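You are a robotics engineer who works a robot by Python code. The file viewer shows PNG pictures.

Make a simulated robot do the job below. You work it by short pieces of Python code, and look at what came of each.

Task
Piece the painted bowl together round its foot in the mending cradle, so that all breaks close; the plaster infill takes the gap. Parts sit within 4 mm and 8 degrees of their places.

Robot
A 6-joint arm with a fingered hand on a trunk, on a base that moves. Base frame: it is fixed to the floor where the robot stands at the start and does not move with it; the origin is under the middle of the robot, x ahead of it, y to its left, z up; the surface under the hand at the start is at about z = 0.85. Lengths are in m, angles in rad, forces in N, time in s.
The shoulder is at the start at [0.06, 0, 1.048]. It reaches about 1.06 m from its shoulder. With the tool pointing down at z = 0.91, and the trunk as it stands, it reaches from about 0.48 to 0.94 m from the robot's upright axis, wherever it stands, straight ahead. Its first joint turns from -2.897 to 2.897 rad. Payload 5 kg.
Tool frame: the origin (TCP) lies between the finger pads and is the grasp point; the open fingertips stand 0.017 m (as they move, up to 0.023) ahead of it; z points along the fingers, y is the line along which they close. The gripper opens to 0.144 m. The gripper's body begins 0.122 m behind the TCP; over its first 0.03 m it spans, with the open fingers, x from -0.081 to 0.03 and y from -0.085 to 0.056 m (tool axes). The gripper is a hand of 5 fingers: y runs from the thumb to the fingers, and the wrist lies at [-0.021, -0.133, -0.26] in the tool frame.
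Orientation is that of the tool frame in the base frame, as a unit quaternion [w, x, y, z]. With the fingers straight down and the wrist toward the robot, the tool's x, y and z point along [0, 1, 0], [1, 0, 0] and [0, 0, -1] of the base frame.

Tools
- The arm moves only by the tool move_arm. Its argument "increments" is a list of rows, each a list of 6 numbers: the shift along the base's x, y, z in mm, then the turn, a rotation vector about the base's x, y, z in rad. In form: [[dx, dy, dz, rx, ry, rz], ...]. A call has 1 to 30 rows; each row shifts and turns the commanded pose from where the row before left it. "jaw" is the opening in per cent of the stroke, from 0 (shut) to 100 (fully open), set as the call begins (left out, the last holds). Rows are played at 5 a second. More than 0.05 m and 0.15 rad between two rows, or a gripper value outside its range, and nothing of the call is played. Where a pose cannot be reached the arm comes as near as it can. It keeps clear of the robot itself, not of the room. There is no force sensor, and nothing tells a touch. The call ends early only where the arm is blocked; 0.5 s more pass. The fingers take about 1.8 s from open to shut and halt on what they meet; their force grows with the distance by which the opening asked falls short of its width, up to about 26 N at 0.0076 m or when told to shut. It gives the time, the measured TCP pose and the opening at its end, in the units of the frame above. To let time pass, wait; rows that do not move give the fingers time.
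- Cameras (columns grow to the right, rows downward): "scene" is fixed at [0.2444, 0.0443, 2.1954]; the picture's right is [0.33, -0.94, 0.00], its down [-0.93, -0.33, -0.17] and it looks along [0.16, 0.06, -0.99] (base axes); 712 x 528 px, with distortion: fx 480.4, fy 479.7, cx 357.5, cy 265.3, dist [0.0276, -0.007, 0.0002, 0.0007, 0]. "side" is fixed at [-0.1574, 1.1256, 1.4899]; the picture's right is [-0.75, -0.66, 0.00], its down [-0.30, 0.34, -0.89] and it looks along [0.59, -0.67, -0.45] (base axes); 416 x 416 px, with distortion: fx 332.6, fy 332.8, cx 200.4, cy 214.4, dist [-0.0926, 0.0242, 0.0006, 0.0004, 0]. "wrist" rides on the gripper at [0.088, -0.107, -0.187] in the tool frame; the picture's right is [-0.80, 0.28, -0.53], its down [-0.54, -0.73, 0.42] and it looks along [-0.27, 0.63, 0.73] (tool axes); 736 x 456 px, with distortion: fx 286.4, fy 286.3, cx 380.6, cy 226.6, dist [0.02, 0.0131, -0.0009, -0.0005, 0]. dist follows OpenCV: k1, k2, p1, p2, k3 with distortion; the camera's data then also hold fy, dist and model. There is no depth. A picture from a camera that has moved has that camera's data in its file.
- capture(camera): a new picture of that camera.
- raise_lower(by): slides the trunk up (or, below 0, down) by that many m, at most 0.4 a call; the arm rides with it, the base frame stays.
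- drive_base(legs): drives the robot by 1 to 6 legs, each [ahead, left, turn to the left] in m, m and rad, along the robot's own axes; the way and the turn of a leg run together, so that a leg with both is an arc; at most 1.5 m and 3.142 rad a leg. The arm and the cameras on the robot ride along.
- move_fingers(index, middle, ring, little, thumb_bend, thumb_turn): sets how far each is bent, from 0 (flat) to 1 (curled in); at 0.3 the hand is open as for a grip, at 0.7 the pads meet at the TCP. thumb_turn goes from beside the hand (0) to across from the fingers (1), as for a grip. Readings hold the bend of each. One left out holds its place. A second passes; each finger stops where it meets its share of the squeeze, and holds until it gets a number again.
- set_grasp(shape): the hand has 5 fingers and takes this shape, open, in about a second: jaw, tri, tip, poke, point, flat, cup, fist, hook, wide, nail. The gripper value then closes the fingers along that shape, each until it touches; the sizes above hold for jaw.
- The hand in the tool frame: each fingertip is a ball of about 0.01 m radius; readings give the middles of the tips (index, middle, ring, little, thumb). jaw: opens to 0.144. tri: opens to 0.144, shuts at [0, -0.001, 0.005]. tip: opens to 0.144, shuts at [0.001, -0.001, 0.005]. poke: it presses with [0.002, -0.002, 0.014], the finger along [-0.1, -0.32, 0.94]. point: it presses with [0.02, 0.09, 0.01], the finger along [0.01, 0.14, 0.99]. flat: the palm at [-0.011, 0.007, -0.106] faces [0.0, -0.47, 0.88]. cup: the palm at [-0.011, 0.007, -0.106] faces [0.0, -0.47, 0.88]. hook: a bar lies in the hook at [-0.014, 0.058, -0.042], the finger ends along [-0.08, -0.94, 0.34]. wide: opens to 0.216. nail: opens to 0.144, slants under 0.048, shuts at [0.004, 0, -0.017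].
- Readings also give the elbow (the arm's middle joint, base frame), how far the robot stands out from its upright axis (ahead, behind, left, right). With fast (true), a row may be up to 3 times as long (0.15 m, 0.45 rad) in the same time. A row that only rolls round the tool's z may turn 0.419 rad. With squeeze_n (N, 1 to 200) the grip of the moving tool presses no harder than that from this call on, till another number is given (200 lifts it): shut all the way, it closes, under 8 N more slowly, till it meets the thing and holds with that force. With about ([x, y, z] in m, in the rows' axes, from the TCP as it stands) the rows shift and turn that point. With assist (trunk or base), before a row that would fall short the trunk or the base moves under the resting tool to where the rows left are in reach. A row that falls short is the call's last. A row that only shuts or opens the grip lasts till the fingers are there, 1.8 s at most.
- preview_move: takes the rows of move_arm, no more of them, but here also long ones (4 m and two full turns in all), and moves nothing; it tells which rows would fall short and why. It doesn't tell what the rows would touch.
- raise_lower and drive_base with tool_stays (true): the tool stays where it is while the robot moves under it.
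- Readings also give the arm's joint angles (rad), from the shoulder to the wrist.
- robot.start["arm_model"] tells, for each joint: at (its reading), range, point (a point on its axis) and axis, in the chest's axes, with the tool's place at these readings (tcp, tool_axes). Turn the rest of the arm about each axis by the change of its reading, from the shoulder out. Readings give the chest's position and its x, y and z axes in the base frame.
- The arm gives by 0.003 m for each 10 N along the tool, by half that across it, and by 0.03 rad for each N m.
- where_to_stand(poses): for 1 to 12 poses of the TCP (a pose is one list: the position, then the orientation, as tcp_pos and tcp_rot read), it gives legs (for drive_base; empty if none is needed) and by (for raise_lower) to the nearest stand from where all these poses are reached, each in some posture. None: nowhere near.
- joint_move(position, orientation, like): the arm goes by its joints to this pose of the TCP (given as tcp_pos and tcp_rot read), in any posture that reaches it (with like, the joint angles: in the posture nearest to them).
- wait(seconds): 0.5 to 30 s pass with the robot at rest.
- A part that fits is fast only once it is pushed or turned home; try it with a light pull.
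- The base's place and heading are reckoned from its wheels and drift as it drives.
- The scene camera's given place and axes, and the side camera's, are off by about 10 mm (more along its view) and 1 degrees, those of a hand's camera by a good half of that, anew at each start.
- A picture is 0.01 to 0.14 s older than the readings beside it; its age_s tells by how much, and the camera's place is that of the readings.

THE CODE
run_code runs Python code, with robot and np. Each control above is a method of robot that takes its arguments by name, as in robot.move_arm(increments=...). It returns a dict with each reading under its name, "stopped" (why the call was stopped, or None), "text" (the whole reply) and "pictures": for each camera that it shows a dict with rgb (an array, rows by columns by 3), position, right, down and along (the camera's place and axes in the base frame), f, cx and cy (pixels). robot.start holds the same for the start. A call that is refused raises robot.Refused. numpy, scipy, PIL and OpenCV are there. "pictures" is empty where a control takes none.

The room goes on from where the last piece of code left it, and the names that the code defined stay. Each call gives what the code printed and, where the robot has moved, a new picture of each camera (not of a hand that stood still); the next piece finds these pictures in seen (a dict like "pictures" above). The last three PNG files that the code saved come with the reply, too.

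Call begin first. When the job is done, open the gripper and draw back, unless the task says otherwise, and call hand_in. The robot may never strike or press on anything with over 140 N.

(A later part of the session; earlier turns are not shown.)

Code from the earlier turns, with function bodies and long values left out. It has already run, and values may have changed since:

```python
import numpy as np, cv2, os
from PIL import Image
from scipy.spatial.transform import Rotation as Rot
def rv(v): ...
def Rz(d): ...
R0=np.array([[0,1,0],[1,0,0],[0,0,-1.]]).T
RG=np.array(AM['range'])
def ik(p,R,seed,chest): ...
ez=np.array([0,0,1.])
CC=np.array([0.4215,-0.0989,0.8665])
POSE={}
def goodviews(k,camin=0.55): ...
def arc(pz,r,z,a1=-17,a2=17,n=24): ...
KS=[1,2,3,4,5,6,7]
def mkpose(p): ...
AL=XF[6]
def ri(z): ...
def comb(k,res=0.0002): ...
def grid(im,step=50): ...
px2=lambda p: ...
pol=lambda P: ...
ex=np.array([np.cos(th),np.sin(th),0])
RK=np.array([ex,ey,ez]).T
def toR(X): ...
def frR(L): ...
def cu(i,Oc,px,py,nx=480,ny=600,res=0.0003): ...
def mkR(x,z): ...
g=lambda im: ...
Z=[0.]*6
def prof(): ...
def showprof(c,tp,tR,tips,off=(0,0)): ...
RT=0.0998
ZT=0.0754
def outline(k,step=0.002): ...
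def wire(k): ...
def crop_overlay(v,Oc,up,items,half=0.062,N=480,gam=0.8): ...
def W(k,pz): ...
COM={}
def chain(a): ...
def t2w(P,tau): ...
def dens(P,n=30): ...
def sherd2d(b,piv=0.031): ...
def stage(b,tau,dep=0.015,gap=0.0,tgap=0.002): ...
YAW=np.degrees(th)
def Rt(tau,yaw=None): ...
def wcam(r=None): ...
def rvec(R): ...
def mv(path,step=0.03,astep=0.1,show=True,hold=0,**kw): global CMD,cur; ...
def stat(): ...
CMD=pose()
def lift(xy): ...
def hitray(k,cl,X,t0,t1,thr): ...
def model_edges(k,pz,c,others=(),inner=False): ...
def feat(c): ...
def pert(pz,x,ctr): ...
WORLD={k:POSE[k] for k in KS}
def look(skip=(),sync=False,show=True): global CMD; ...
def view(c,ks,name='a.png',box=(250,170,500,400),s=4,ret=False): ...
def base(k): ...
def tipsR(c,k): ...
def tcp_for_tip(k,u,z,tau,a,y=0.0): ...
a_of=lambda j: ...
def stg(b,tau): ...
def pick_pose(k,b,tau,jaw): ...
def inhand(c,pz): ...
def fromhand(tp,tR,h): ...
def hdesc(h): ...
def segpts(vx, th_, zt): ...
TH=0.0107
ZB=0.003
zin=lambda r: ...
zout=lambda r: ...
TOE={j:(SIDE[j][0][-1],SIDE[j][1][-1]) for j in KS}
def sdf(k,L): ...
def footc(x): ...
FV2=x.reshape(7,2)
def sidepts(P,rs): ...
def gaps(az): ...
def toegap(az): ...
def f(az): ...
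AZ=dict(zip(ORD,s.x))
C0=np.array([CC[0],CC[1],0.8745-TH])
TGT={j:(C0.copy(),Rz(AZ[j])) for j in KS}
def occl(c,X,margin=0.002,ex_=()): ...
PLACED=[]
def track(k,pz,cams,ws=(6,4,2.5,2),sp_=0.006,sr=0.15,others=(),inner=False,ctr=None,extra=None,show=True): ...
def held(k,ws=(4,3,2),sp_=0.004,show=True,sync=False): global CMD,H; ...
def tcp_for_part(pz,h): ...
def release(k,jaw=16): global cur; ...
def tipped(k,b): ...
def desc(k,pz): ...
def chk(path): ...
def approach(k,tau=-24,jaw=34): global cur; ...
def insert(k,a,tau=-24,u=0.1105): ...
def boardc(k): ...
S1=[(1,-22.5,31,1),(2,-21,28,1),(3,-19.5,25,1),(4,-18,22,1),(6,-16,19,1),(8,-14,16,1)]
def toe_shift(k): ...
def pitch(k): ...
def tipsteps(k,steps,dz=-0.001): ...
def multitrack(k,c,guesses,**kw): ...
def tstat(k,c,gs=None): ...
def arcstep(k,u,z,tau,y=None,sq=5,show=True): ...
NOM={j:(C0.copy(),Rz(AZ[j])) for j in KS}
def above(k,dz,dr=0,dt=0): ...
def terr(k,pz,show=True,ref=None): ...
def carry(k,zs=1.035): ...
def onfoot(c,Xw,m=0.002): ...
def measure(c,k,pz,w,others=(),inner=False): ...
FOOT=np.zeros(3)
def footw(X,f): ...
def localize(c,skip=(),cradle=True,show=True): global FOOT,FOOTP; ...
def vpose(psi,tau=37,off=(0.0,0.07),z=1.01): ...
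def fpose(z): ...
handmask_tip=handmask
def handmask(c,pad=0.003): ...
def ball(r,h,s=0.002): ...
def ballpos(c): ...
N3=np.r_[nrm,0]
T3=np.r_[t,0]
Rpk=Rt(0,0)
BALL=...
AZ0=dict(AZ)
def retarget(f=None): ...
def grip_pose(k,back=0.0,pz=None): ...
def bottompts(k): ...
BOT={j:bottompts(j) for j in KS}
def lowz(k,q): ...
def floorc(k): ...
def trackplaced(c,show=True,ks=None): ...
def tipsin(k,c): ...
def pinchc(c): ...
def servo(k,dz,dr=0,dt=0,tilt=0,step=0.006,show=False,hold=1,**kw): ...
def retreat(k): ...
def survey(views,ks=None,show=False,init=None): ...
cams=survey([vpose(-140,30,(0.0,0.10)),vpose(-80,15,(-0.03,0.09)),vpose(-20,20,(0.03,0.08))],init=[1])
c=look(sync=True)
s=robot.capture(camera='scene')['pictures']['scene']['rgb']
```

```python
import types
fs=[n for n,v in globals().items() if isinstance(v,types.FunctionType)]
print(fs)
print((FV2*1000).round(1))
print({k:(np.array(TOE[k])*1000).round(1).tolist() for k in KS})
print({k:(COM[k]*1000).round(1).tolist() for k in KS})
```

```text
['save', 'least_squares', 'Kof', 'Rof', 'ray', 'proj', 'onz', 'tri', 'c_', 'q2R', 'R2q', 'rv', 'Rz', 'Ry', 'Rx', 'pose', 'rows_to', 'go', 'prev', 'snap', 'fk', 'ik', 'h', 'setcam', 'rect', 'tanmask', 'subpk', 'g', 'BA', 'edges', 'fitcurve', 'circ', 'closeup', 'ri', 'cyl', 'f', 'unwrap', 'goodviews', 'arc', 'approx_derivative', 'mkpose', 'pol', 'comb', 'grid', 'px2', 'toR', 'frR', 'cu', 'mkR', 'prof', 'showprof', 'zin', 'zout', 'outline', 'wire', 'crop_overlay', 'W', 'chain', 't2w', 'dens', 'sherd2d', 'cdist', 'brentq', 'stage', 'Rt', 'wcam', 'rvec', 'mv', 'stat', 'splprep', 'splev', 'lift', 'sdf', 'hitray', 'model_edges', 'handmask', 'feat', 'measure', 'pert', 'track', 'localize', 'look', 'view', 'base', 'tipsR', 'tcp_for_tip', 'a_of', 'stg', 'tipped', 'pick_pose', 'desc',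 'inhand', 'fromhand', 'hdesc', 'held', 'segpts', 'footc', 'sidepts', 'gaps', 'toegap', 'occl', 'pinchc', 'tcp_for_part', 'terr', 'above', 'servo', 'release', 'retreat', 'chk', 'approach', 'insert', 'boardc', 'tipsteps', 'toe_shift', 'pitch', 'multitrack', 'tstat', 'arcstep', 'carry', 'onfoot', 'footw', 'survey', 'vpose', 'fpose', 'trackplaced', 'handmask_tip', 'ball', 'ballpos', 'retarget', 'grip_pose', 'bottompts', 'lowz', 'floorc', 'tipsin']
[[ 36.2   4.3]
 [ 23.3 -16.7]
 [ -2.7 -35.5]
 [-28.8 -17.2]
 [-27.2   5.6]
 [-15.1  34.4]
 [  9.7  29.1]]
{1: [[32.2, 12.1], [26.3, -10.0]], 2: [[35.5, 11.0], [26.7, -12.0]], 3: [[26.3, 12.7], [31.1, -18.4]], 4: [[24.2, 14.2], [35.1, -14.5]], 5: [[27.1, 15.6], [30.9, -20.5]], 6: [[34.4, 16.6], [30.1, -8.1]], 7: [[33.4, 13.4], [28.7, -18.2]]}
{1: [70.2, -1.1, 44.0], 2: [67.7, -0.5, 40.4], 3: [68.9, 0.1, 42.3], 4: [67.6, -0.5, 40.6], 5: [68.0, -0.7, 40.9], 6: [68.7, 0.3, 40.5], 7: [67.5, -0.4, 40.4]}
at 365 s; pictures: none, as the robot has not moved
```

```python
print(N3,T3,BALL); print(Rpk)
e=Rpk@R0.T; print(Rot.from_matrix(e).as_euler('ZYX',degrees=True))
print('finger dir',Rpk@np.array([-0.1,-0.32,0.94]))
print(CC, C0[2]+ZB)
V=footw(np.c_[FV2,np.zeros(7)],FOOT)-CC
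for i in range(7):
    a,b=V[i,:2],V[(i+1)%7,:2]; t=(b-a)/np.linalg.norm(b-a); n=np.array([-t[1],t[0]]); n*=np.sign(n@a)
    print(i,'normal az',np.degrees(np.arctan2(n[1],n[0])).round(1),'dist',(n@a*1000).round(1),'span t',(np.array([a,b])@np.array([-n[1],n[0]])*1000).round(1))
```

```text
[ 0.8636 -0.5043  0.    ] [-0.5043 -0.8636  0.    ] [ 0.0028 -0.0014  0.0042]
[[ 0.  1.  0.]
 [ 1.  0.  0.]
 [ 0.  0. -1.]]
[0. 0. 0.]
finger dir [-0.32 -0.1  -0.94]
[ 0.4215 -0.0989  0.8665] 0.8668
0 normal az -29.7 dist 29.9 span t [24.7 -0. ]
1 normal az -52.3 dist 27.6 span t [ 11.5 -20.6]
2 normal az -123.2 dist 28.5 span t [ 19.3 -12.6]
3 normal az 177.8 dist 25.5 span t [18.  -4.8]
4 normal az 159.1 dist 25.7 span t [  3.6 -27.7]
5 normal az 79.8 dist 32.0 span t [20.1 -5.2]
6 normal az 48.9 dist 30.1 span t [ 12.  -24.4]
at 365 s; pictures: none, as the robot has not moved
```

```python
a_=np.radians(48.9); N3=np.array([np.cos(a_),np.sin(a_),0]); T3=np.array([-np.sin(a_),np.cos(a_),0])
pth=[ball(0.039,0.13,-0.007)]
print(chk(pth+[ball(0.039,0.0125,-0.007)]))
mv(pth,show=False,hold=1)
cur=robot.set_grasp(shape='poke'); print(np.round(cur['fingertips'],3))
mv([ball(0.039,0.06,-0.007)],step=0.015,hold=2,show=False)
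handmask_old=handmask
c=wcam(); print(ballpos(c))
T_=np.array(cur['fingertips'])@c['tR'].T+c['tp']-CC; print((T_*1000).round(0))
Image.fromarray(cv2.resize(c['rgb'],None,fx=2,fy=2,interpolation=cv2.INTER_CUBIC)).save('a.png')
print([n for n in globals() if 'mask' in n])
```

```text
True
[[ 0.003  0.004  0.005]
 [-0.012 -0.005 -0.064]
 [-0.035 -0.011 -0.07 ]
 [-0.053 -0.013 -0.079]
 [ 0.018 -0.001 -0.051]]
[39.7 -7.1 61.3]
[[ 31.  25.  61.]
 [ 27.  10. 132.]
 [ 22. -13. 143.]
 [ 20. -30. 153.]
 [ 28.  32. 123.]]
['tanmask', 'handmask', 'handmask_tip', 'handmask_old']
at 370 s; pictures: scene, wrist, side, a.png
```

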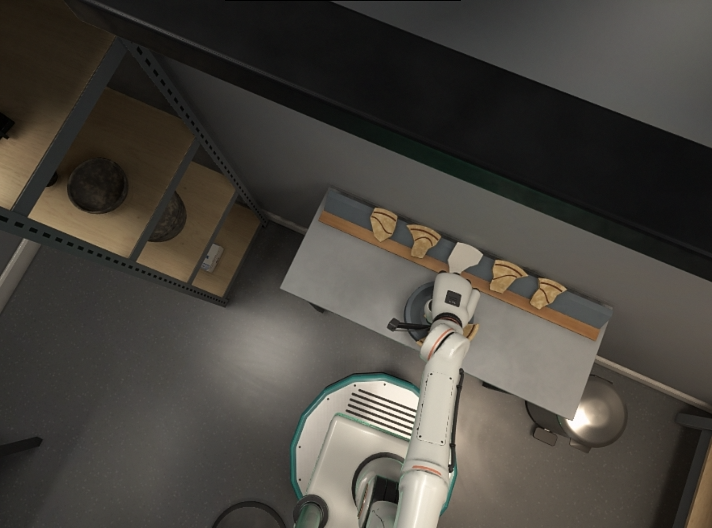

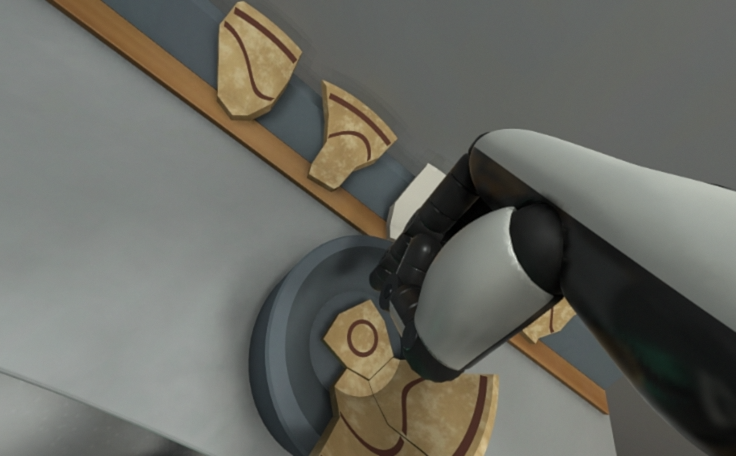

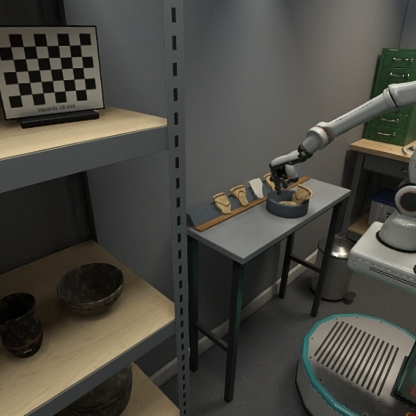

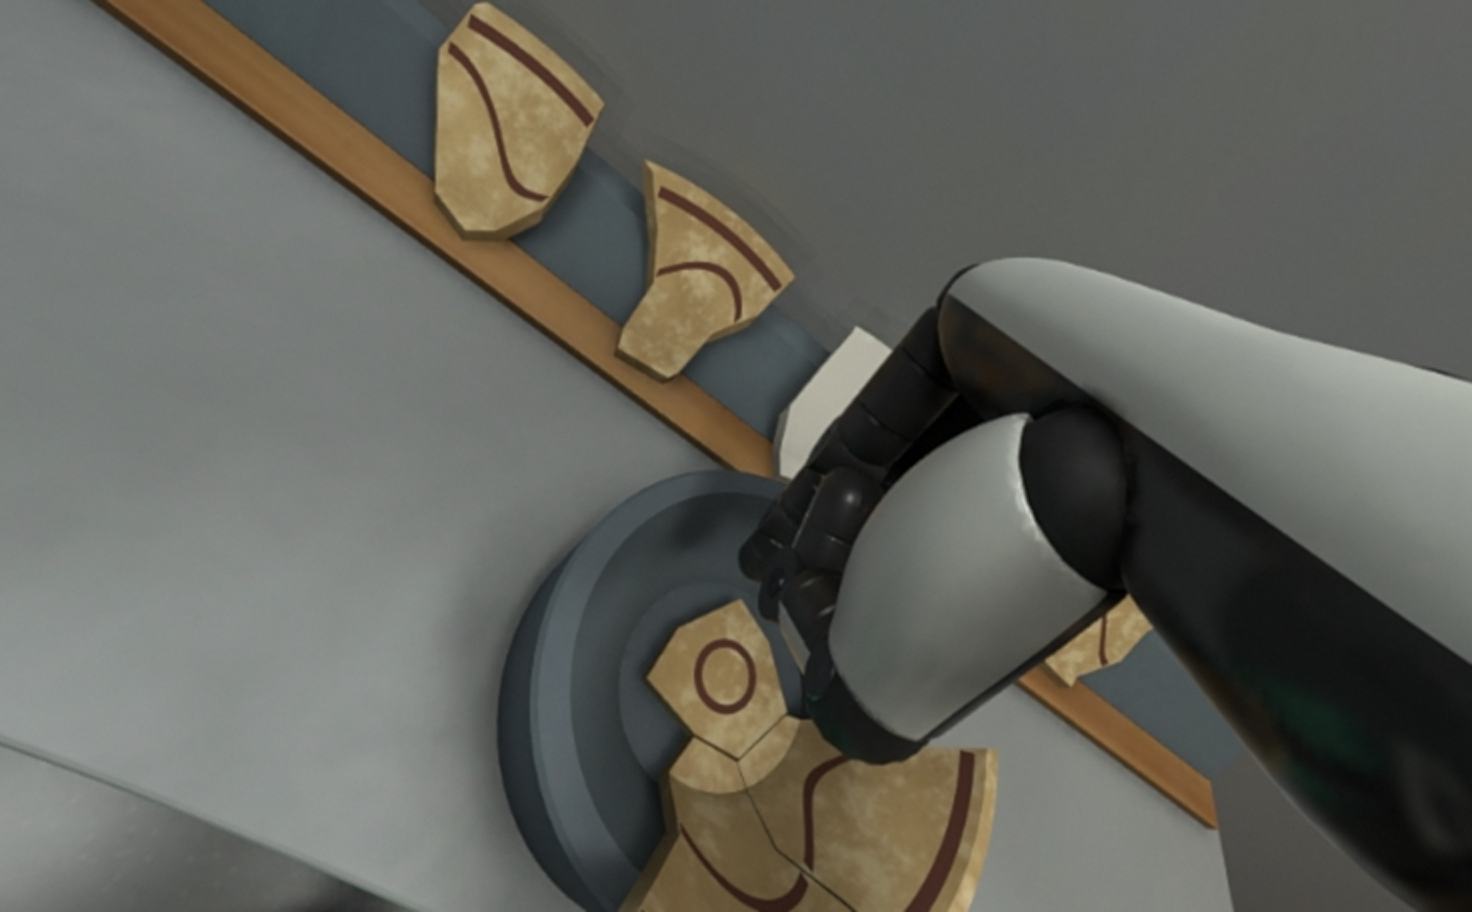

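```python
def handmask_poke(c,pad=0.003):
    m=np.zeros((456,736),np.uint8); cv2.fillPoly(m,[np.array([(364,280),(369,263),(397,230),(425,193),(464,148),(480,126),(520,122),(620,158),(736,182),(736,456),(688,456),(610,384),(556,310),(467,378),(445,388),(418,383),(395,357),(383,324),(373,306),(372,294)])],1); return m
handmask=handmask_poke
c=look(sync=True); print(ballpos(c))
mv([ball(0.0395,0.028,-0.007)],step=0.008,hold=1,show=False); c=look(sync=True); print(ballpos(c))
mv([ball(0.0392,0.0125,-0.007)],step=0.004,hold=1,show=False); c=look(sync=True); print(ballpos(c))
trackplaced(c)
view(c,[(j,WORLD[j]) for j in PLACED])
```

```text
loc n 624 med 0.08 corr [ 0.5 -0.  -1.4] | tcp-cmd [ 0.4  0.6 -0.5] [-0.06 -0.07 -0.14] foot [2.1 1.2] 1.9
[40.  -7.5 59.9]
  loc n 475 med 0.09 corr [-1.   0.5 -0. ] | tcp-cmd [ 0.2 -1.1 -0.7] [-0.12 -0.01  0.3 ] foot [2.1 1.1] 1.8
[39.1 -8.4 27.7]
  loc n 410 med 0.08 corr [-0.9  0.7 -0.1] | tcp-cmd [-0.1  1.   0.8] [-0.18  0.03 -0.11] foot [2.1 1.2] 1.8
[40.2 -6.8 13.7]
  vs place 7 (rad,tan,up): toe [-1.9 -0.2  0.4] com [-0.5  0.5 -1.4] rim [ 1.1  1.1 -3. ] rot [0.2 2.8 1.2]
  vs place 1 (rad,tan,up): toe [-0.8 -1.  -0.1] com [-0.5 -1.  -0.4] rim [-0.2 -1.  -0.7] rot [-0.3  0.5 -0.2]
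at 372 s; pictures: scene, wrist, side, a.png
```

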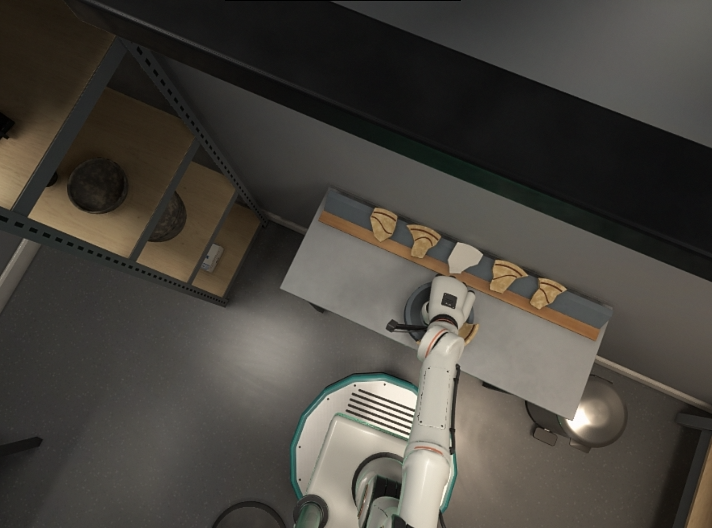

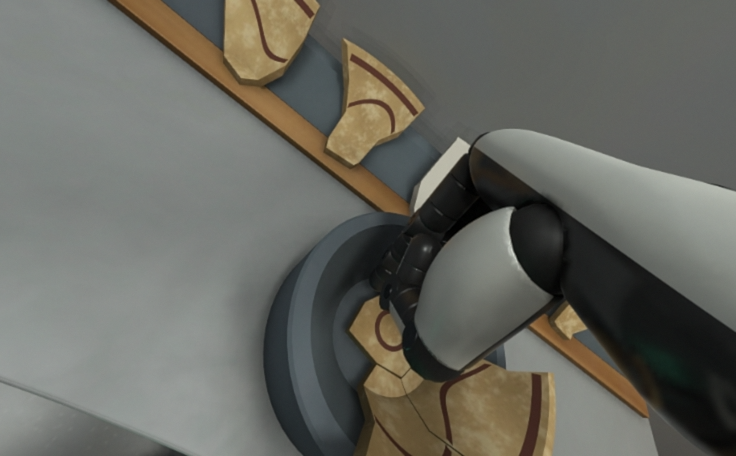

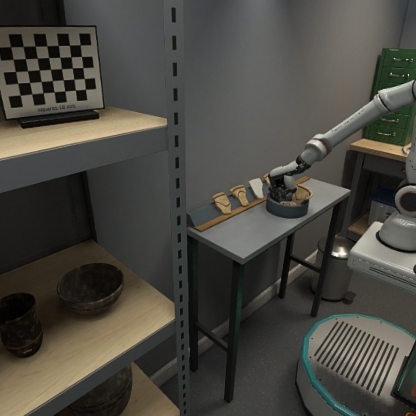

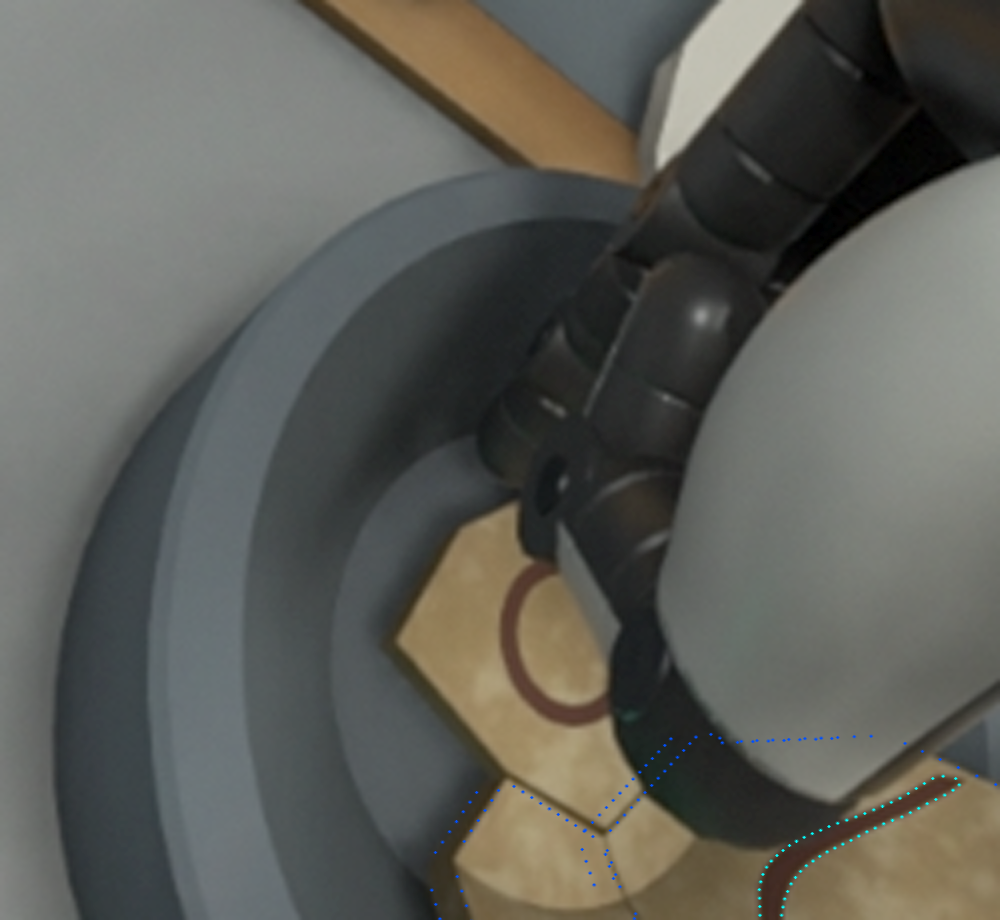

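```python
d=np.array([np.cos(np.radians(36)),np.sin(np.radians(36)),0])
mv([(CMD[0]-N3*0.002-ez*0.001,CMD[1])],step=0.002,hold=1,show=False); c=look(sync=True); print(ballpos(c))
for i in range(7):
    off=FOOT[:2]@N3[:2]
    if off<0.0005: break
    mv([(CMD[0]-d*min(0.001,off),CMD[1])],step=0.002,hold=1,show=False); c=look(); print(ballpos(c))
trackplaced(c)
view(c,[(j,WORLD[j]) for j in PLACED])
```

```text
loc n 402 med 0.08 corr [ 0.   1.1 -0.5] | tcp-cmd [-0.4 -0.9  0. ] [-0.01  0.01 -0.07] foot [2.1 1.1] 1.9
[37.3 -7.1 12.7]
  loc n 401 med 0.08 corr [ 0.   1.  -0.5] | tcp-cmd [0.7 0.7 0.1] [-0.01  0.03 -0.01] foot [2.1 1.1] 1.9
[37.3 -7.  12.8]
  loc n 396 med 0.08 corr [ 0.2  1.  -0.4] | tcp-cmd [ 0.2  0.3 -0.3] [-0.   -0.01 -0.  ] foot [1.6 0.6] 1.9
[37.3 -8.3 11.4]
  loc n 397 med 0.09 corr [ 0.2  1.1 -0.4] | tcp-cmd [ 1.2  1.  -0.4] [ 0.   -0.02  0.01] foot [1.3 0.6] 2.1
[36.7 -7.7 11.1]
  loc n 395 med 0.08 corr [-0.7  0.6 -1.1] | tcp-cmd [ 1.2  0.5 -0.1] [ 0.02 -0.07  0.  ] foot [1.2 0.1] 1.8
[36.5 -9.4 11.1]
  loc n 396 med 0.08 corr [ 1.1 -1.2 -0.4] | tcp-cmd [ 0.8  1.  -0.2] [ 0.01  0.02 -0.01] foot [-0.2 -0.2] 2.4
[34.4 -6.2 12.4]
  vs place 7 (rad,tan,up): toe [ 0.3 -0.2 -0. ] com [0.2 0.5 0. ] rim [0.1 1.3 0.1] rot [-0.8 -0.1  0.5]
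  vs place 1 (rad,tan,up): toe [ 0.4 -1.  -0.1] com [ 0.1 -0.6  0.3] rim [-0.2 -0.2  0.5] rot [-0.6 -0.5  0. ]
at 377 s; pictures: scene, wrist, side, a.png
```

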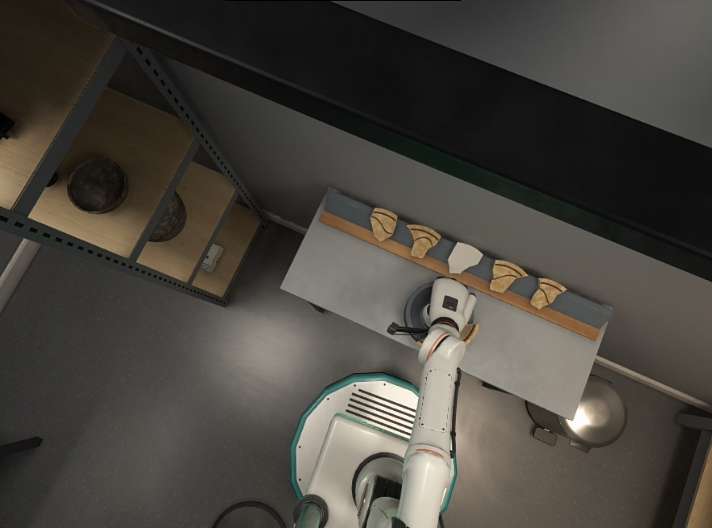

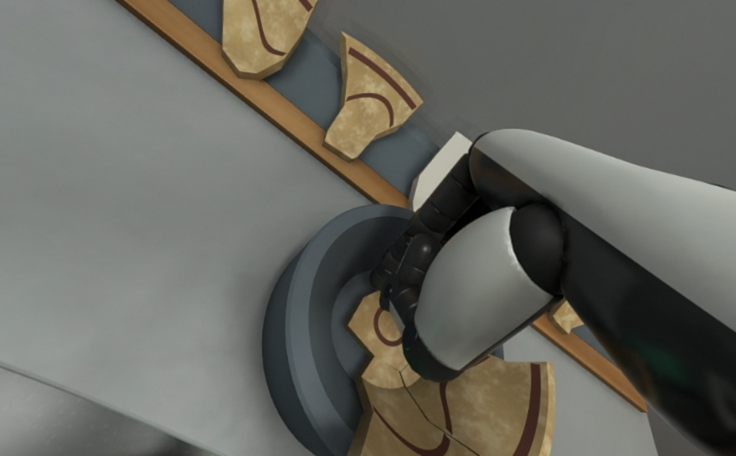

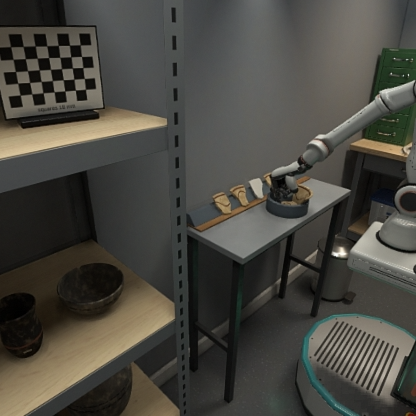

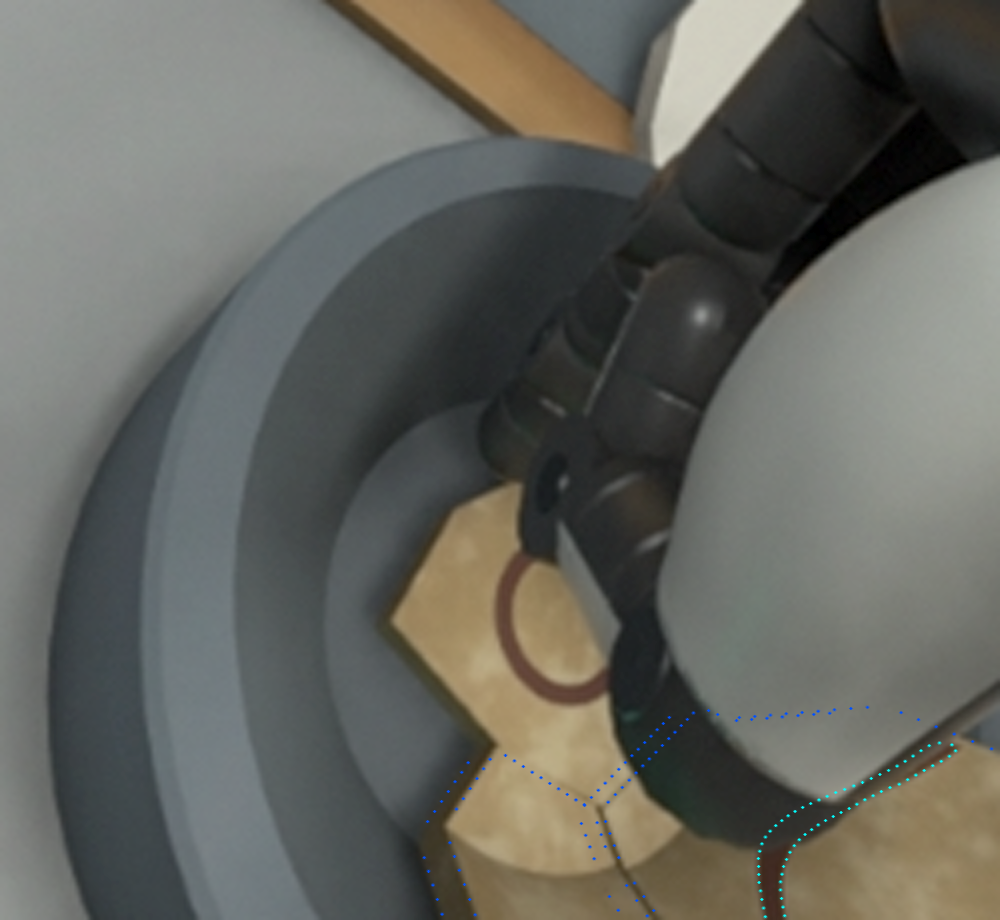

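```python
mv([(CMD[0]+N3*0.004+ez*0.001,CMD[1])],step=0.002,show=False)
mv([(CMD[0]+ez*0.03,CMD[1]),(CMD[0]+ez*0.13-ex*0.02,CMD[1])],step=0.015,hold=1,show=False)
cur=robot.set_grasp(shape='tip'); handmask=handmask_tip
mv([CMD],jaw=16,hold=6,show=False)
cams=survey([vpose(-60,25,(0.02,0.07)),vpose(-20,20,(0.03,0.08))],show=True)
c=cams[-1]
view(c,[],box=(190,120,440,340))
```

```text
loc n 853 med 0.08 corr [-0.9  0.6  0.4] | tcp-cmd [-0.4  0.8  0.7] [ 0.25 -0.27 -0.24] foot [ 0.2 -0.1] 2.0
  loc n 671 med 0.07 corr [ 0.1 -0.6  0.6] | tcp-cmd [ 0.  -1.6  0.2] [ 0.06 -0.09  0.09] foot [ 0.2 -0.1] 2.0
foot [ 0.2 -0.1] 2.0
  track 7 n 435 med px 0.10 moved [ 0.1  0.1 -0.5] [ 0.5 -1.3  0.5] sd [0.08 0.13 0.4 ] [0.24 0.28 0.13]
  vs place 7 (rad,tan,up): toe [-0.3 -0.   0. ] com [ 0.1  0.5 -0.5] rim [ 0.6  1.  -1. ] rot [0.2 0.9 1. ]
  track 1 n 515 med px 0.11 moved [ 0.2 -0.8 -1.3] [ 0.2 -1.8  0.8] sd [0.05 0.08 0.25] [0.2  0.15 0.1 ]
  vs place 1 (rad,tan,up): toe [-0.7 -0.6 -0.1] com [ 0.1  0.3 -1. ] rim [ 0.7  0.9 -1.7] rot [-0.5  1.3  0.8]
at 391 s; pictures: scene, wrist, side, a.png
```

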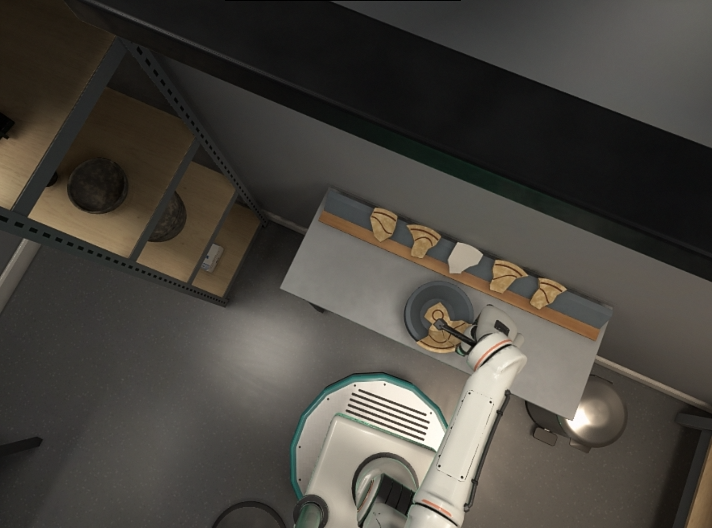

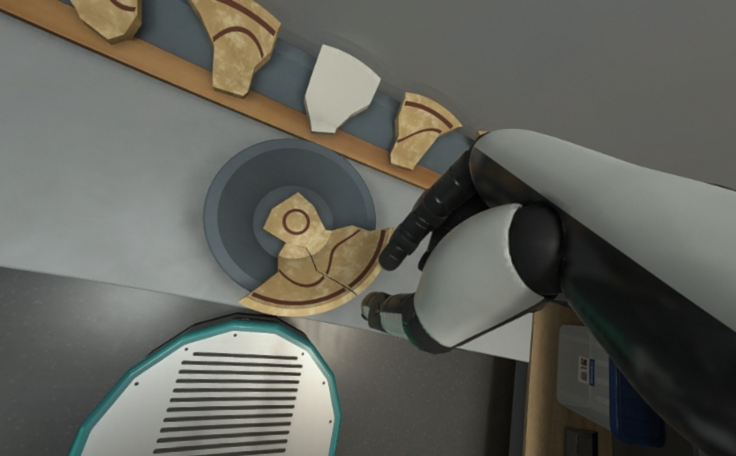

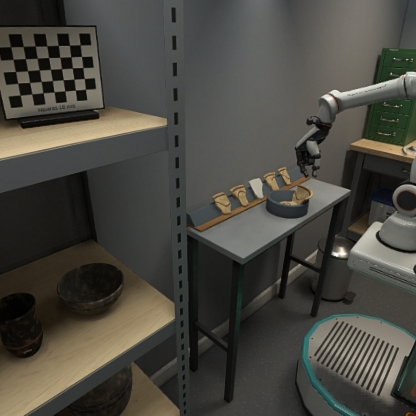

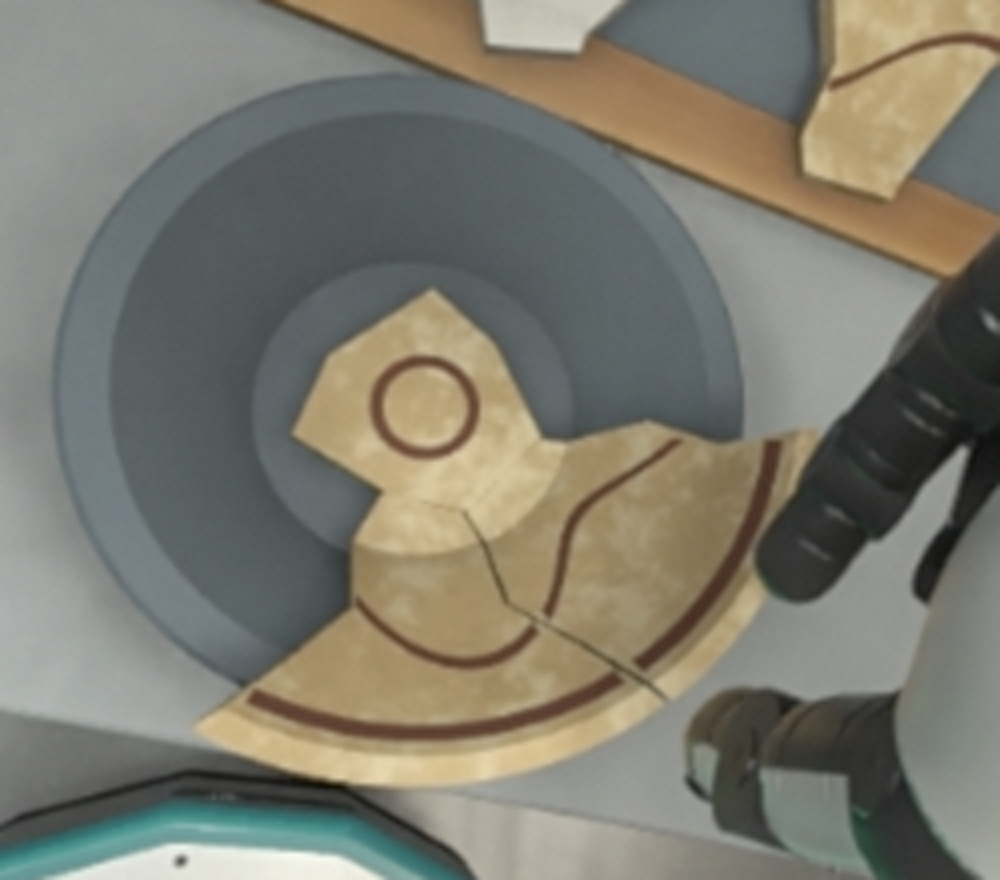

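```python
for j in KS:
    AZ[j]=AZ0[j]+1.3; TGT[j]=(C0+[0.0002,0.0,0],Rz(AZ[j])); NOM[j]=TGT[j]
for j in PLACED: terr(j,WORLD[j])
print(cur['joint angles'],cur['chest position'],cur['trunk travel left (down, up)'])
```

```text
vs place 7 (rad,tan,up): toe [-0.6 -0.3  0. ] com [-0.2 -0.  -0.5] rim [ 0.4  0.1 -1. ] rot [0.2 0.9 0.5]
  vs place 1 (rad,tan,up): toe [-0.9 -1.  -0.1] com [-0.1 -0.5 -1. ] rim [ 0.6 -0.1 -1.7] rot [-0.5  1.3  0.3]
[0.173, -0.197, 0.0, 2.112, -0.36, 1.093, -0.087] [-0.0993, -0.1104, 1.0467] [-0.457, 0.133]
at 391 s; pictures: none, as the robot has not moved
```

```python
def interp(path,p0R,step=0.01,astep=0.06):
    out=[]; p0,Ra=p0R
    for p,R in path:
        w=rvec(R@Ra.T); n=max(1,int(np.ceil(max(np.linalg.norm(p-p0)/step,np.linalg.norm(w)/astep))))
        out+=[(p0+(p-p0)*i/n,rv(w*i/n)@Ra) for i in range(1,n+1)]; p0,Ra=p,R
    return out
def ppts(k):
    a,b=wire(k); a=a[::max(1,len(a)//150)]; b=b[::max(1,len(b)//150)]; return np.vstack([a,b,(a+b)/2,BOT[k]])
PP={k:ppts(k) for k in KS}
def pclear(k,pz,placed):
    X=PP[k]@pz[1].T+pz[0]; return min([sdf(j,(X-TGT[j][0])@TGT[j][1]).min() for j in placed]+[0.02])
def carrypath(k,h,zs=1.045):
    yk=toR(POSE[k][0])[1]
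    p0=(base(k)+RK@[0.045,0,0.165],Rt(5)); p1=(base(k)+RK@[0.0,0,0.185],Rt(18)); p2=(base(k)+RK@[-0.05,-0.1*yk,zs-0.856],Rt(35))
    pT,RT_=tcp_for_part(above(k,0.10),h); az=AZ[k]; path=[p0,p1,p2]; n=max(1,int(abs(az-YAW)/50)+1)
    for i in range(1,n): s=i/n; path.append((p2[0]*(1-s)+pT*s,Rt(35,YAW*(1-s)+az*s)))
    return path+[(pT,RT_),tcp_for_part(above(k,0.055,0.001),h)]
Rn=Rt(37,0); Hn=(-Rn.T@np.array([0.0895,0,0.0655]),Rn.T); hdesc(Hn)
chest=np.array(cur['chest position'])
seq={3:[7,1],2:[7,1,3],5:[7,1,3,2],6:[7,1,3,2,5],4:[7,1,3,2,5,6]}
for k,pl in seq.items():
    st=tcp_for_tip(k,0.066,0.104,5,0.0135)
    P=interp(carrypath(k,Hn),st)
    print(k,'clear',[int(pclear(k,fromhand(p,R,Hn),pl)*1000) for p,R in P])
    pick=[(base(k)+RK@[0,0,0.17],Rt(-5)),tcp_for_tip(k,0.085,0.15,-24,0.034),tcp_for_tip(k,0.11,0.06,-24,0.034),tcp_for_tip(k,0.09,0.07,-14,0.02),tcp_for_tip(k,0.066,0.083,5,0.0135)]
    for dz in (0,-0.08,-0.15,-0.22):
        q=cur['joint angles']; Q=[]
        for p,R in interp(pick+carrypath(k,Hn),CMD,0.03,0.12):
            q,e=ik(p,R,q,chest+[0,0,dz]); Q.append(np.r_[q,e])
        Q=np.array(Q); print('   dz',dz,'q5 min/max',Q[:,5].min().round(2),Q[:,5].max().round(2),'q4',Q[:,4].min().round(2),Q[:,4].max().round(2),'q6',Q[:,6].min().round(2),Q[:,6].max().round(2),'q3',Q[:,3].max().round(2),'err',Q[:,7].max().round(4),'maxstep',np.abs(np.diff(Q[:,:7],axis=0)).max().round(2))
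print(RG)
```

```text
in hand: TCP in part [89.5  0.  65.5] rot vs nominal (tool axes) [0. 0. 0.]
3 clear [20, 20, 20, 20, 20, 20, 20, 20, 19, 19, 20, 20, 20, 20, 20, 20, 20, 20, 20, 20, 20, 20, 20, 20, 20, 20, 20, 20, 20, 20, 20, 20, 20, 20, 20, 20, 20, 20, 20, 20, 20, 20]
   dz 0 q5 min/max 0.28 1.62 q4 -2.52 -0.36 q6 -0.25 2.48 q3 2.18 err 0.0 maxstep 0.73
   dz -0.08 q5 min/max 0.31 1.89 q4 -2.08 -0.42 q6 -0.37 2.08 q3 2.11 err 0.0 maxstep 0.56
   dz -0.15 q5 min/max 0.34 2.18 q4 -1.52 -0.47 q6 -0.53 1.51 q3 2.03 err 0.0 maxstep 0.51
   dz -0.22 q5 min/max 0.42 2.73 q4 -1.19 -0.51 q6 -0.95 0.99 q3 1.92 err 0.0 maxstep 0.34
2 clear [20, 20, 20, 20, 20, 20, 20, 20, 20, 20, 20, 20, 20, 20, 20, 20, 20, 20, 20, 20, 20, 20, 20, 20, 20, 20, 20, 20, 20, 20, 20, 20, 20, 20, 20, 20, 20, 20, 20, 20, 20, 20, 20, 20, 20]
   dz 0 q5 min/max 0.49 1.68 q4 -2.12 -0.37 q6 -0.39 2.16 q3 2.11 err 0.0 maxstep 0.43
   dz -0.08 q5 min/max 0.54 1.96 q4 -1.8 -0.44 q6 -0.52 1.82 q3 1.94 err 0.0 maxstep 0.33
   dz -0.15 q5 min/max 0.58 2.3 q4 -1.5 -0.51 q6 -0.7 1.47 q3 1.87 err 0.0 maxstep 0.31
   dz -0.22 q5 min/max 0.65 2.86 q4 -1.33 -0.6 q6 -1.18 1.15 q3 1.76 err 0.014 maxstep 0.37
5 clear [20, 20, 20, 20, 20, 20, 20, 20, 19, 19, 20, 20, 20, 20, 20, 20, 20, 20, 20, 20, 20, 20, 20, 20, 20, 20, 20, 20, 20, 20, 20, 20, 20, 20, 20, 20, 20, 20, 20, 20]
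   dz 0 q5 min/max 0.19 1.65 q4 -0.5 2.5 q6 -2.88 -0.13 q3 2.22 err 0.0 maxstep 0.99
   dz -0.08 q5 min/max 0.21 1.92 q4 -0.62 2.15 q6 -2.42 -0.22 q3 2.15 err 0.0 maxstep 0.75
   dz -0.15 q5 min/max 0.23 2.22 q4 -0.79 1.39 q6 -1.62 -0.3 q3 2.07 err 0.0 maxstep 0.68
   dz -0.22 q5 min/max 0.32 2.86 q4 -1.3 0.72 q6 -1.88 -0.39 q3 1.96 err 0.0011 maxstep 0.35
6 clear [20, 20, 20, 20, 20, 20, 20, 20, 20, 20, 20, 20, 20, 20, 20, 20, 20, 20, 20, 20, 20, 20, 20, 20, 20, 20, 20, 20, 20, 20, 20, 20, 20, 20, 20, 20, 20, 20, 20, 20, 20, 20, 20, 20, 20, 20, 20, 20, 20, 20, 20, 20, 20, 20]
   dz 0 q5 min/max 0.41 1.65 q4 -0.48 1.97 q6 -2.57 -0.17 q3 2.1 err 0.0 maxstep 0.51
   dz -0.08 q5 min/max 0.45 1.92 q4 -0.61 1.64 q6 -2.15 -0.25 q3 2.02 err 0.0 maxstep 0.4
   dz -0.15 q5 min/max 0.49 2.23 q4 -0.78 1.26 q6 -1.95 -0.33 q3 1.94 err 0.0 maxstep 0.37
   dz -0.22 q5 min/max 0.56 2.86 q4 -1.28 0.92 q6 -2.15 -0.43 q3 1.83 err 0.005 maxstep 0.31
4 clear [20, 19, 19, 19, 19, 17, 6, 4, 11, 20, 20, 20, 20, 20, 20, 20, 20, 20, 20, 20, 20, 20, 20, 20, 20, 20, 20, 20, 20, 20, 20, 20, 20, 20, 20, 20, 20, 20, 20, 20, 20, 20, 20, 20, 20, 20, 20, 20, 20, 20, 20, 20, 20, 20, 20, 20, 20, 20, 20, 20, 20, 20, 20, 20]
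   dz 0 q5 min/max -0.44 1.6 q4 -0.81 0.84 q6 -2.53 0.8 q3 2.25 err 0.0 maxstep 1.2
   dz -0.08 q5 min/max 0.05 1.86 q4 -2.86 -0.21 q6 -2.64 2.8 q3 2.18 err 0.0011 maxstep 1.39
   dz -0.15 q5 min/max 0.06 2.14 q4 -1.36 -0.22 q6 -2.76 1.36 q3 2.1 err 0.0 maxstep 1.12
   dz -0.22 q5 min/max 0.22 2.59 q4 -1.06 -0.24 q6 -2.92 0.23 q3 1.99 err 0.0 maxstep 0.25
[[-2.8623  2.8623]
 [-1.4661  2.0595]
 [ 0.      0.    ]
 [ 0.0349  2.5656]
 [-2.8623  2.8623]
 [-2.8623  2.8623]
 [-3.002   3.002 ]]
at 391 s; pictures: none, as the robot has not moved
```

```python
print(cur['stands out'],cur['elbow'])
k=3
pth=[(np.array([0.42,-0.08,1.05]),Rt(20)),(base(k)+RK@[-0.02,0,0.19],Rt(10))]
if chk(pth):
    mv(pth,show=False,hold=1)
    cur=robot.raise_lower(by=-0.15,tool_stays=True); print(cur['text'][:900])
    c=look(sync=True)
```

```text
[0.562, 0.319, 0.319, 0.319] [-0.0701, -0.1073, 1.3988]
time: 396.4
tcp_pos: [0.5081, 0.0133, 1.0462]
tcp_rot: [-0.061, 0.729, 0.679, -0.061]
gripper_width: 0.0249
shape: tip
bend: [0.63, 0.93, 0.95, 0.96, 0.63, 1.0]
fingertips: [[0.0019, 0.0218, 0.0066], [-0.0123, -0.0054, -0.0667], [-0.0354, -0.0103, -0.0776], [-0.0505, -0.0112, -0.0886], [0.0003, -0.0229, 0.0041]]
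joint angles: [-0.229, 0.082, 0.0, 1.388, -0.565, 1.449, -0.096]
elbow: [0.0269, -0.0942, 1.2472]
trunk travel left (down, up): [-0.307, 0.283]
robot x, y, heading: [-0.1019, -0.1142, 0.005]
stands out: [0.689, 0.319, 0.319, 0.319]
chest position: [-0.0984, -0.1116, 0.8981]
chest axes: [[1.0, 0.0033, -0.0009], [-0.0033, 1.0, -0.0007], [0.0009, 0.0007, 1.0]]
  loc n 376 med 0.04 corr [-0.6  1.1 -0. ] | tcp-cmd [ 0.6 -0.5  0.7] [-0.35 -0.02  0.17] foot [ 0.2 -0.1] 2.0
at 396 s; pictures: scene, wrist, side
```

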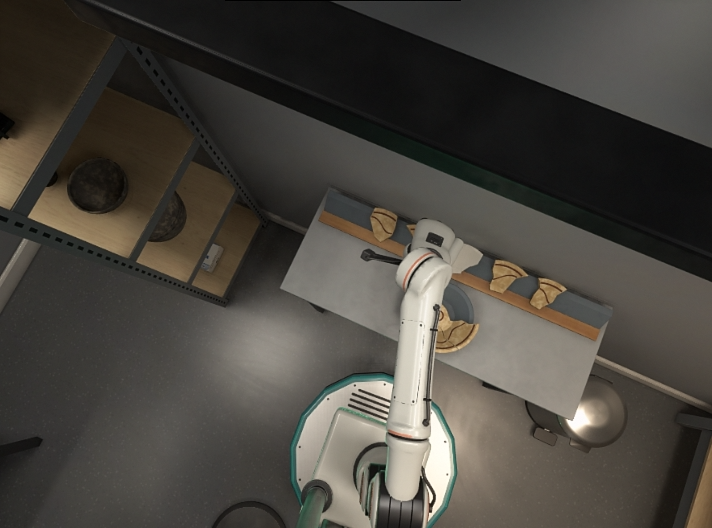

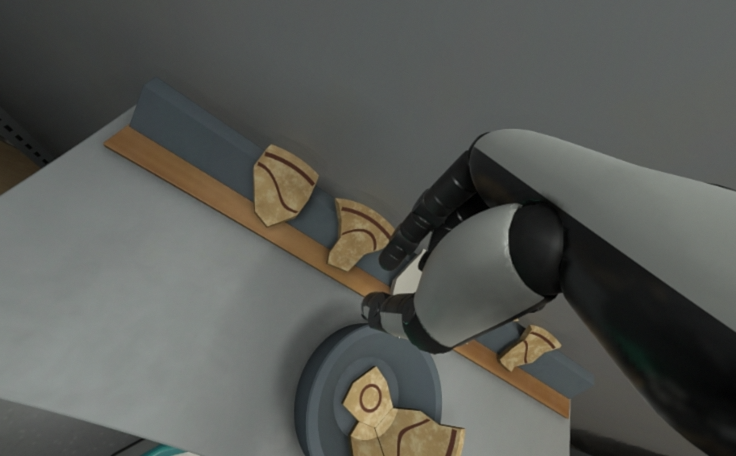

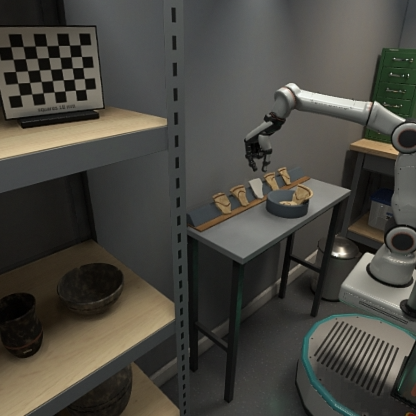

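```python
k=3
pth=[(base(k)+RK@[0,0,0.17],Rt(-5)),tcp_for_tip(k,0.085,0.15,-24,0.034),tcp_for_tip(k,0.1105,0.0605,-24,0.034)]
if chk(pth):
    mv(pth[:1],show=False,squeeze_n=10)
    c,a=approach(k)
    print(cur['joint angles'])
    WORLD[k]=track(k,WORLD[k],[c],ws=(3,2),sp_=0.001); desc(k,WORLD[k])
    view(c,[(k,WORLD[k])])
```

```text
loc n 523 med 0.12 corr [-0.   0.5  0.2] | tcp-cmd [-0.   0.6 -0.2] [ 0.47  0.08 -0.04] foot [ 0.2 -0.1] 2.0
[[106.4, -0.3, 105.5], [40.8, 0.3, 79.0]] 0.0343
  loc n 528 med 0.11 corr [-0.4 -0.  -0.8] | tcp-cmd [-0.1 -0.   0.1] [-0.06 -0.02 -0.04] foot [ 0.2 -0.1] 2.0
[[112.6, -0.8, 91.8], [47.1, -0.5, 65.1]]
[-0.258, -0.002, 0.0, 1.983, -1.288, 0.367, 1.251]
  track 3 n 211 med px 0.09 moved [-1.4  1.2  1. ] [1.1 0.7 2. ] sd [0.47 0.31 0.37] [0.49 0.46 0.71]
  part yaw,pitch,roll [2.3 1.4 1.1] toe [26.8 -2.3  4.4] rim [99.5  2.2 75.1]
at 400 s; pictures: scene, wrist, side, a.png
```

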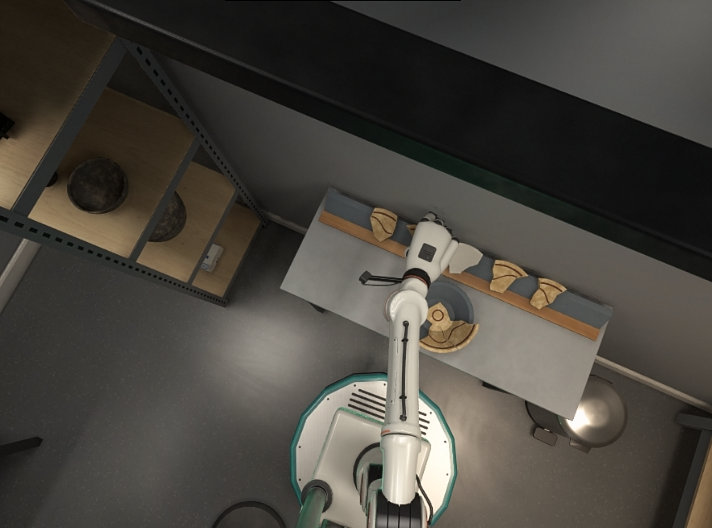

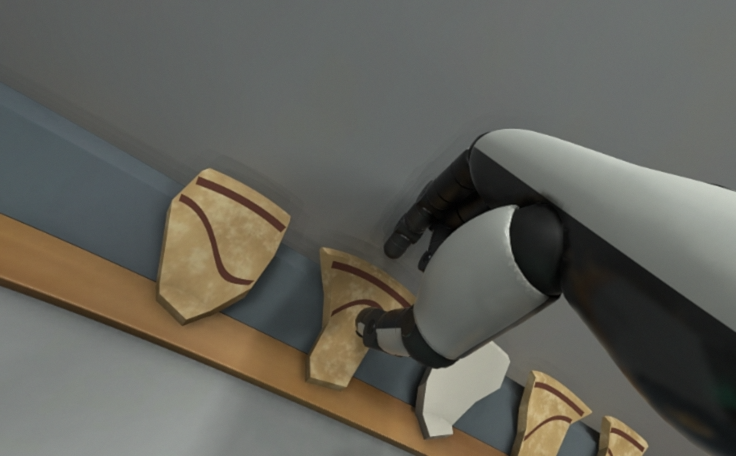

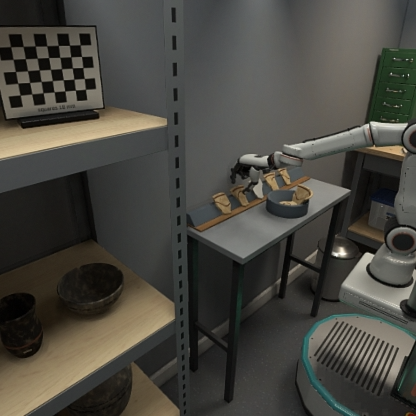

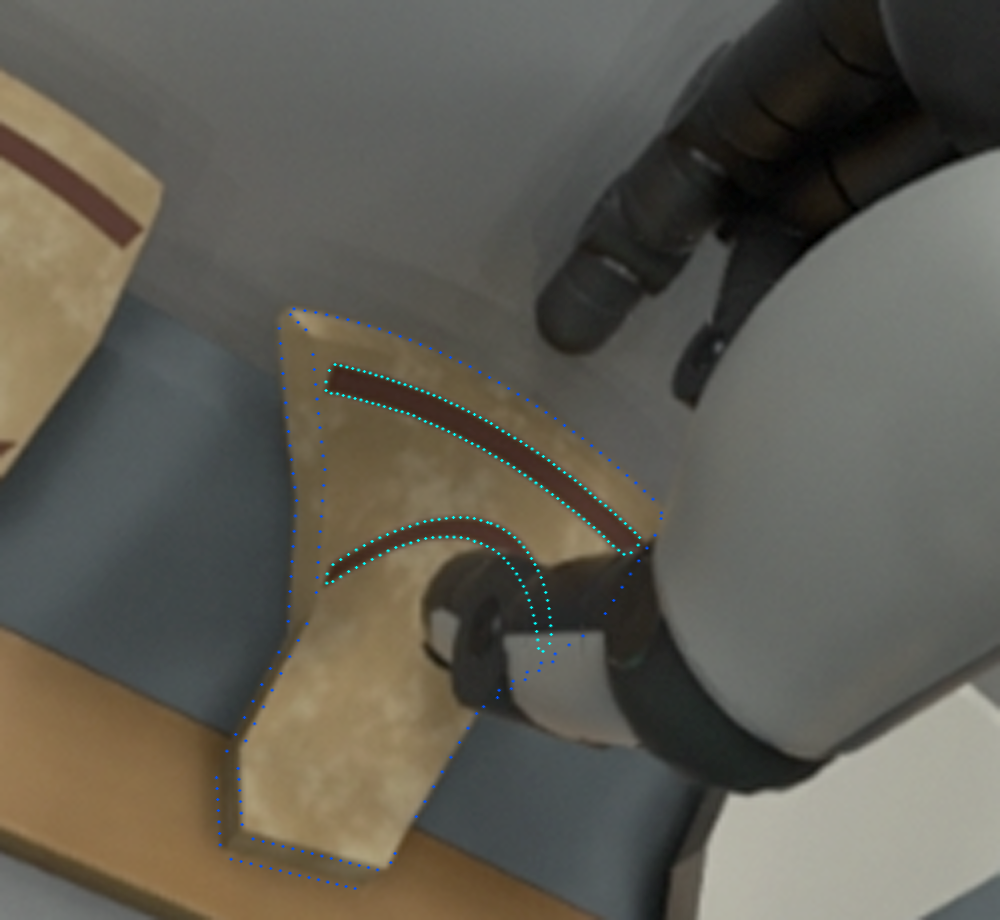

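```python
desc(k,POSE[k]); WORLD[k]=POSE[k]
c=insert(k,a)
c=tipsteps(k,S1)
print(cur['joint angles'])
view(c,[(k,WORLD[k])])
```

```text
part yaw,pitch,roll [ 0.3  0.6 -0. ] toe [28.8 -2.7  2.9] rim [100.6   0.5  74.6]
  loc n 445 med 0.15 corr [-0.1  0.1 -0.5] | tcp-cmd [ 0.8 -0.4 -1.2] [-0.03  0.03 -0.02] foot [ 0.2 -0.1] 2.0
[[111.5, -1.2, 58.9], [46.0, -0.9, 32.3]]
  track 3 n 166 med px 0.13 moved [-1.7  1.2  0.9] [0.  0.1 0.6] sd [0.44 0.26 0.28] [0.42 0.51 0.73]
  part yaw,pitch,roll [0.9 0.8 0. ] toe [26.9 -2.1  3.9] rim [98.9  1.9 75.4]
1 [[106.7, -0.5, 59.8], [42.8, -0.3, 35.4]] 0.0454   part yaw,pitch,roll [1.5 3.1 0.2] toe [20.7 -2.1  4.3] rim [95.6  2.5 72.8]
2 [[94.5, 0.1, 59.2], [42.4, -0.6, 41.6]] 0.0382   part yaw,pitch,roll [ 2.9 -0.4  1.2] toe [15.  -1.9  4.2] rim [85.5  3.1 77.1]
toe slid
[-0.262, 0.01, 0.0, 2.014, -1.251, 0.368, 1.229]
at 405 s; pictures: scene, wrist, side, a.png
```

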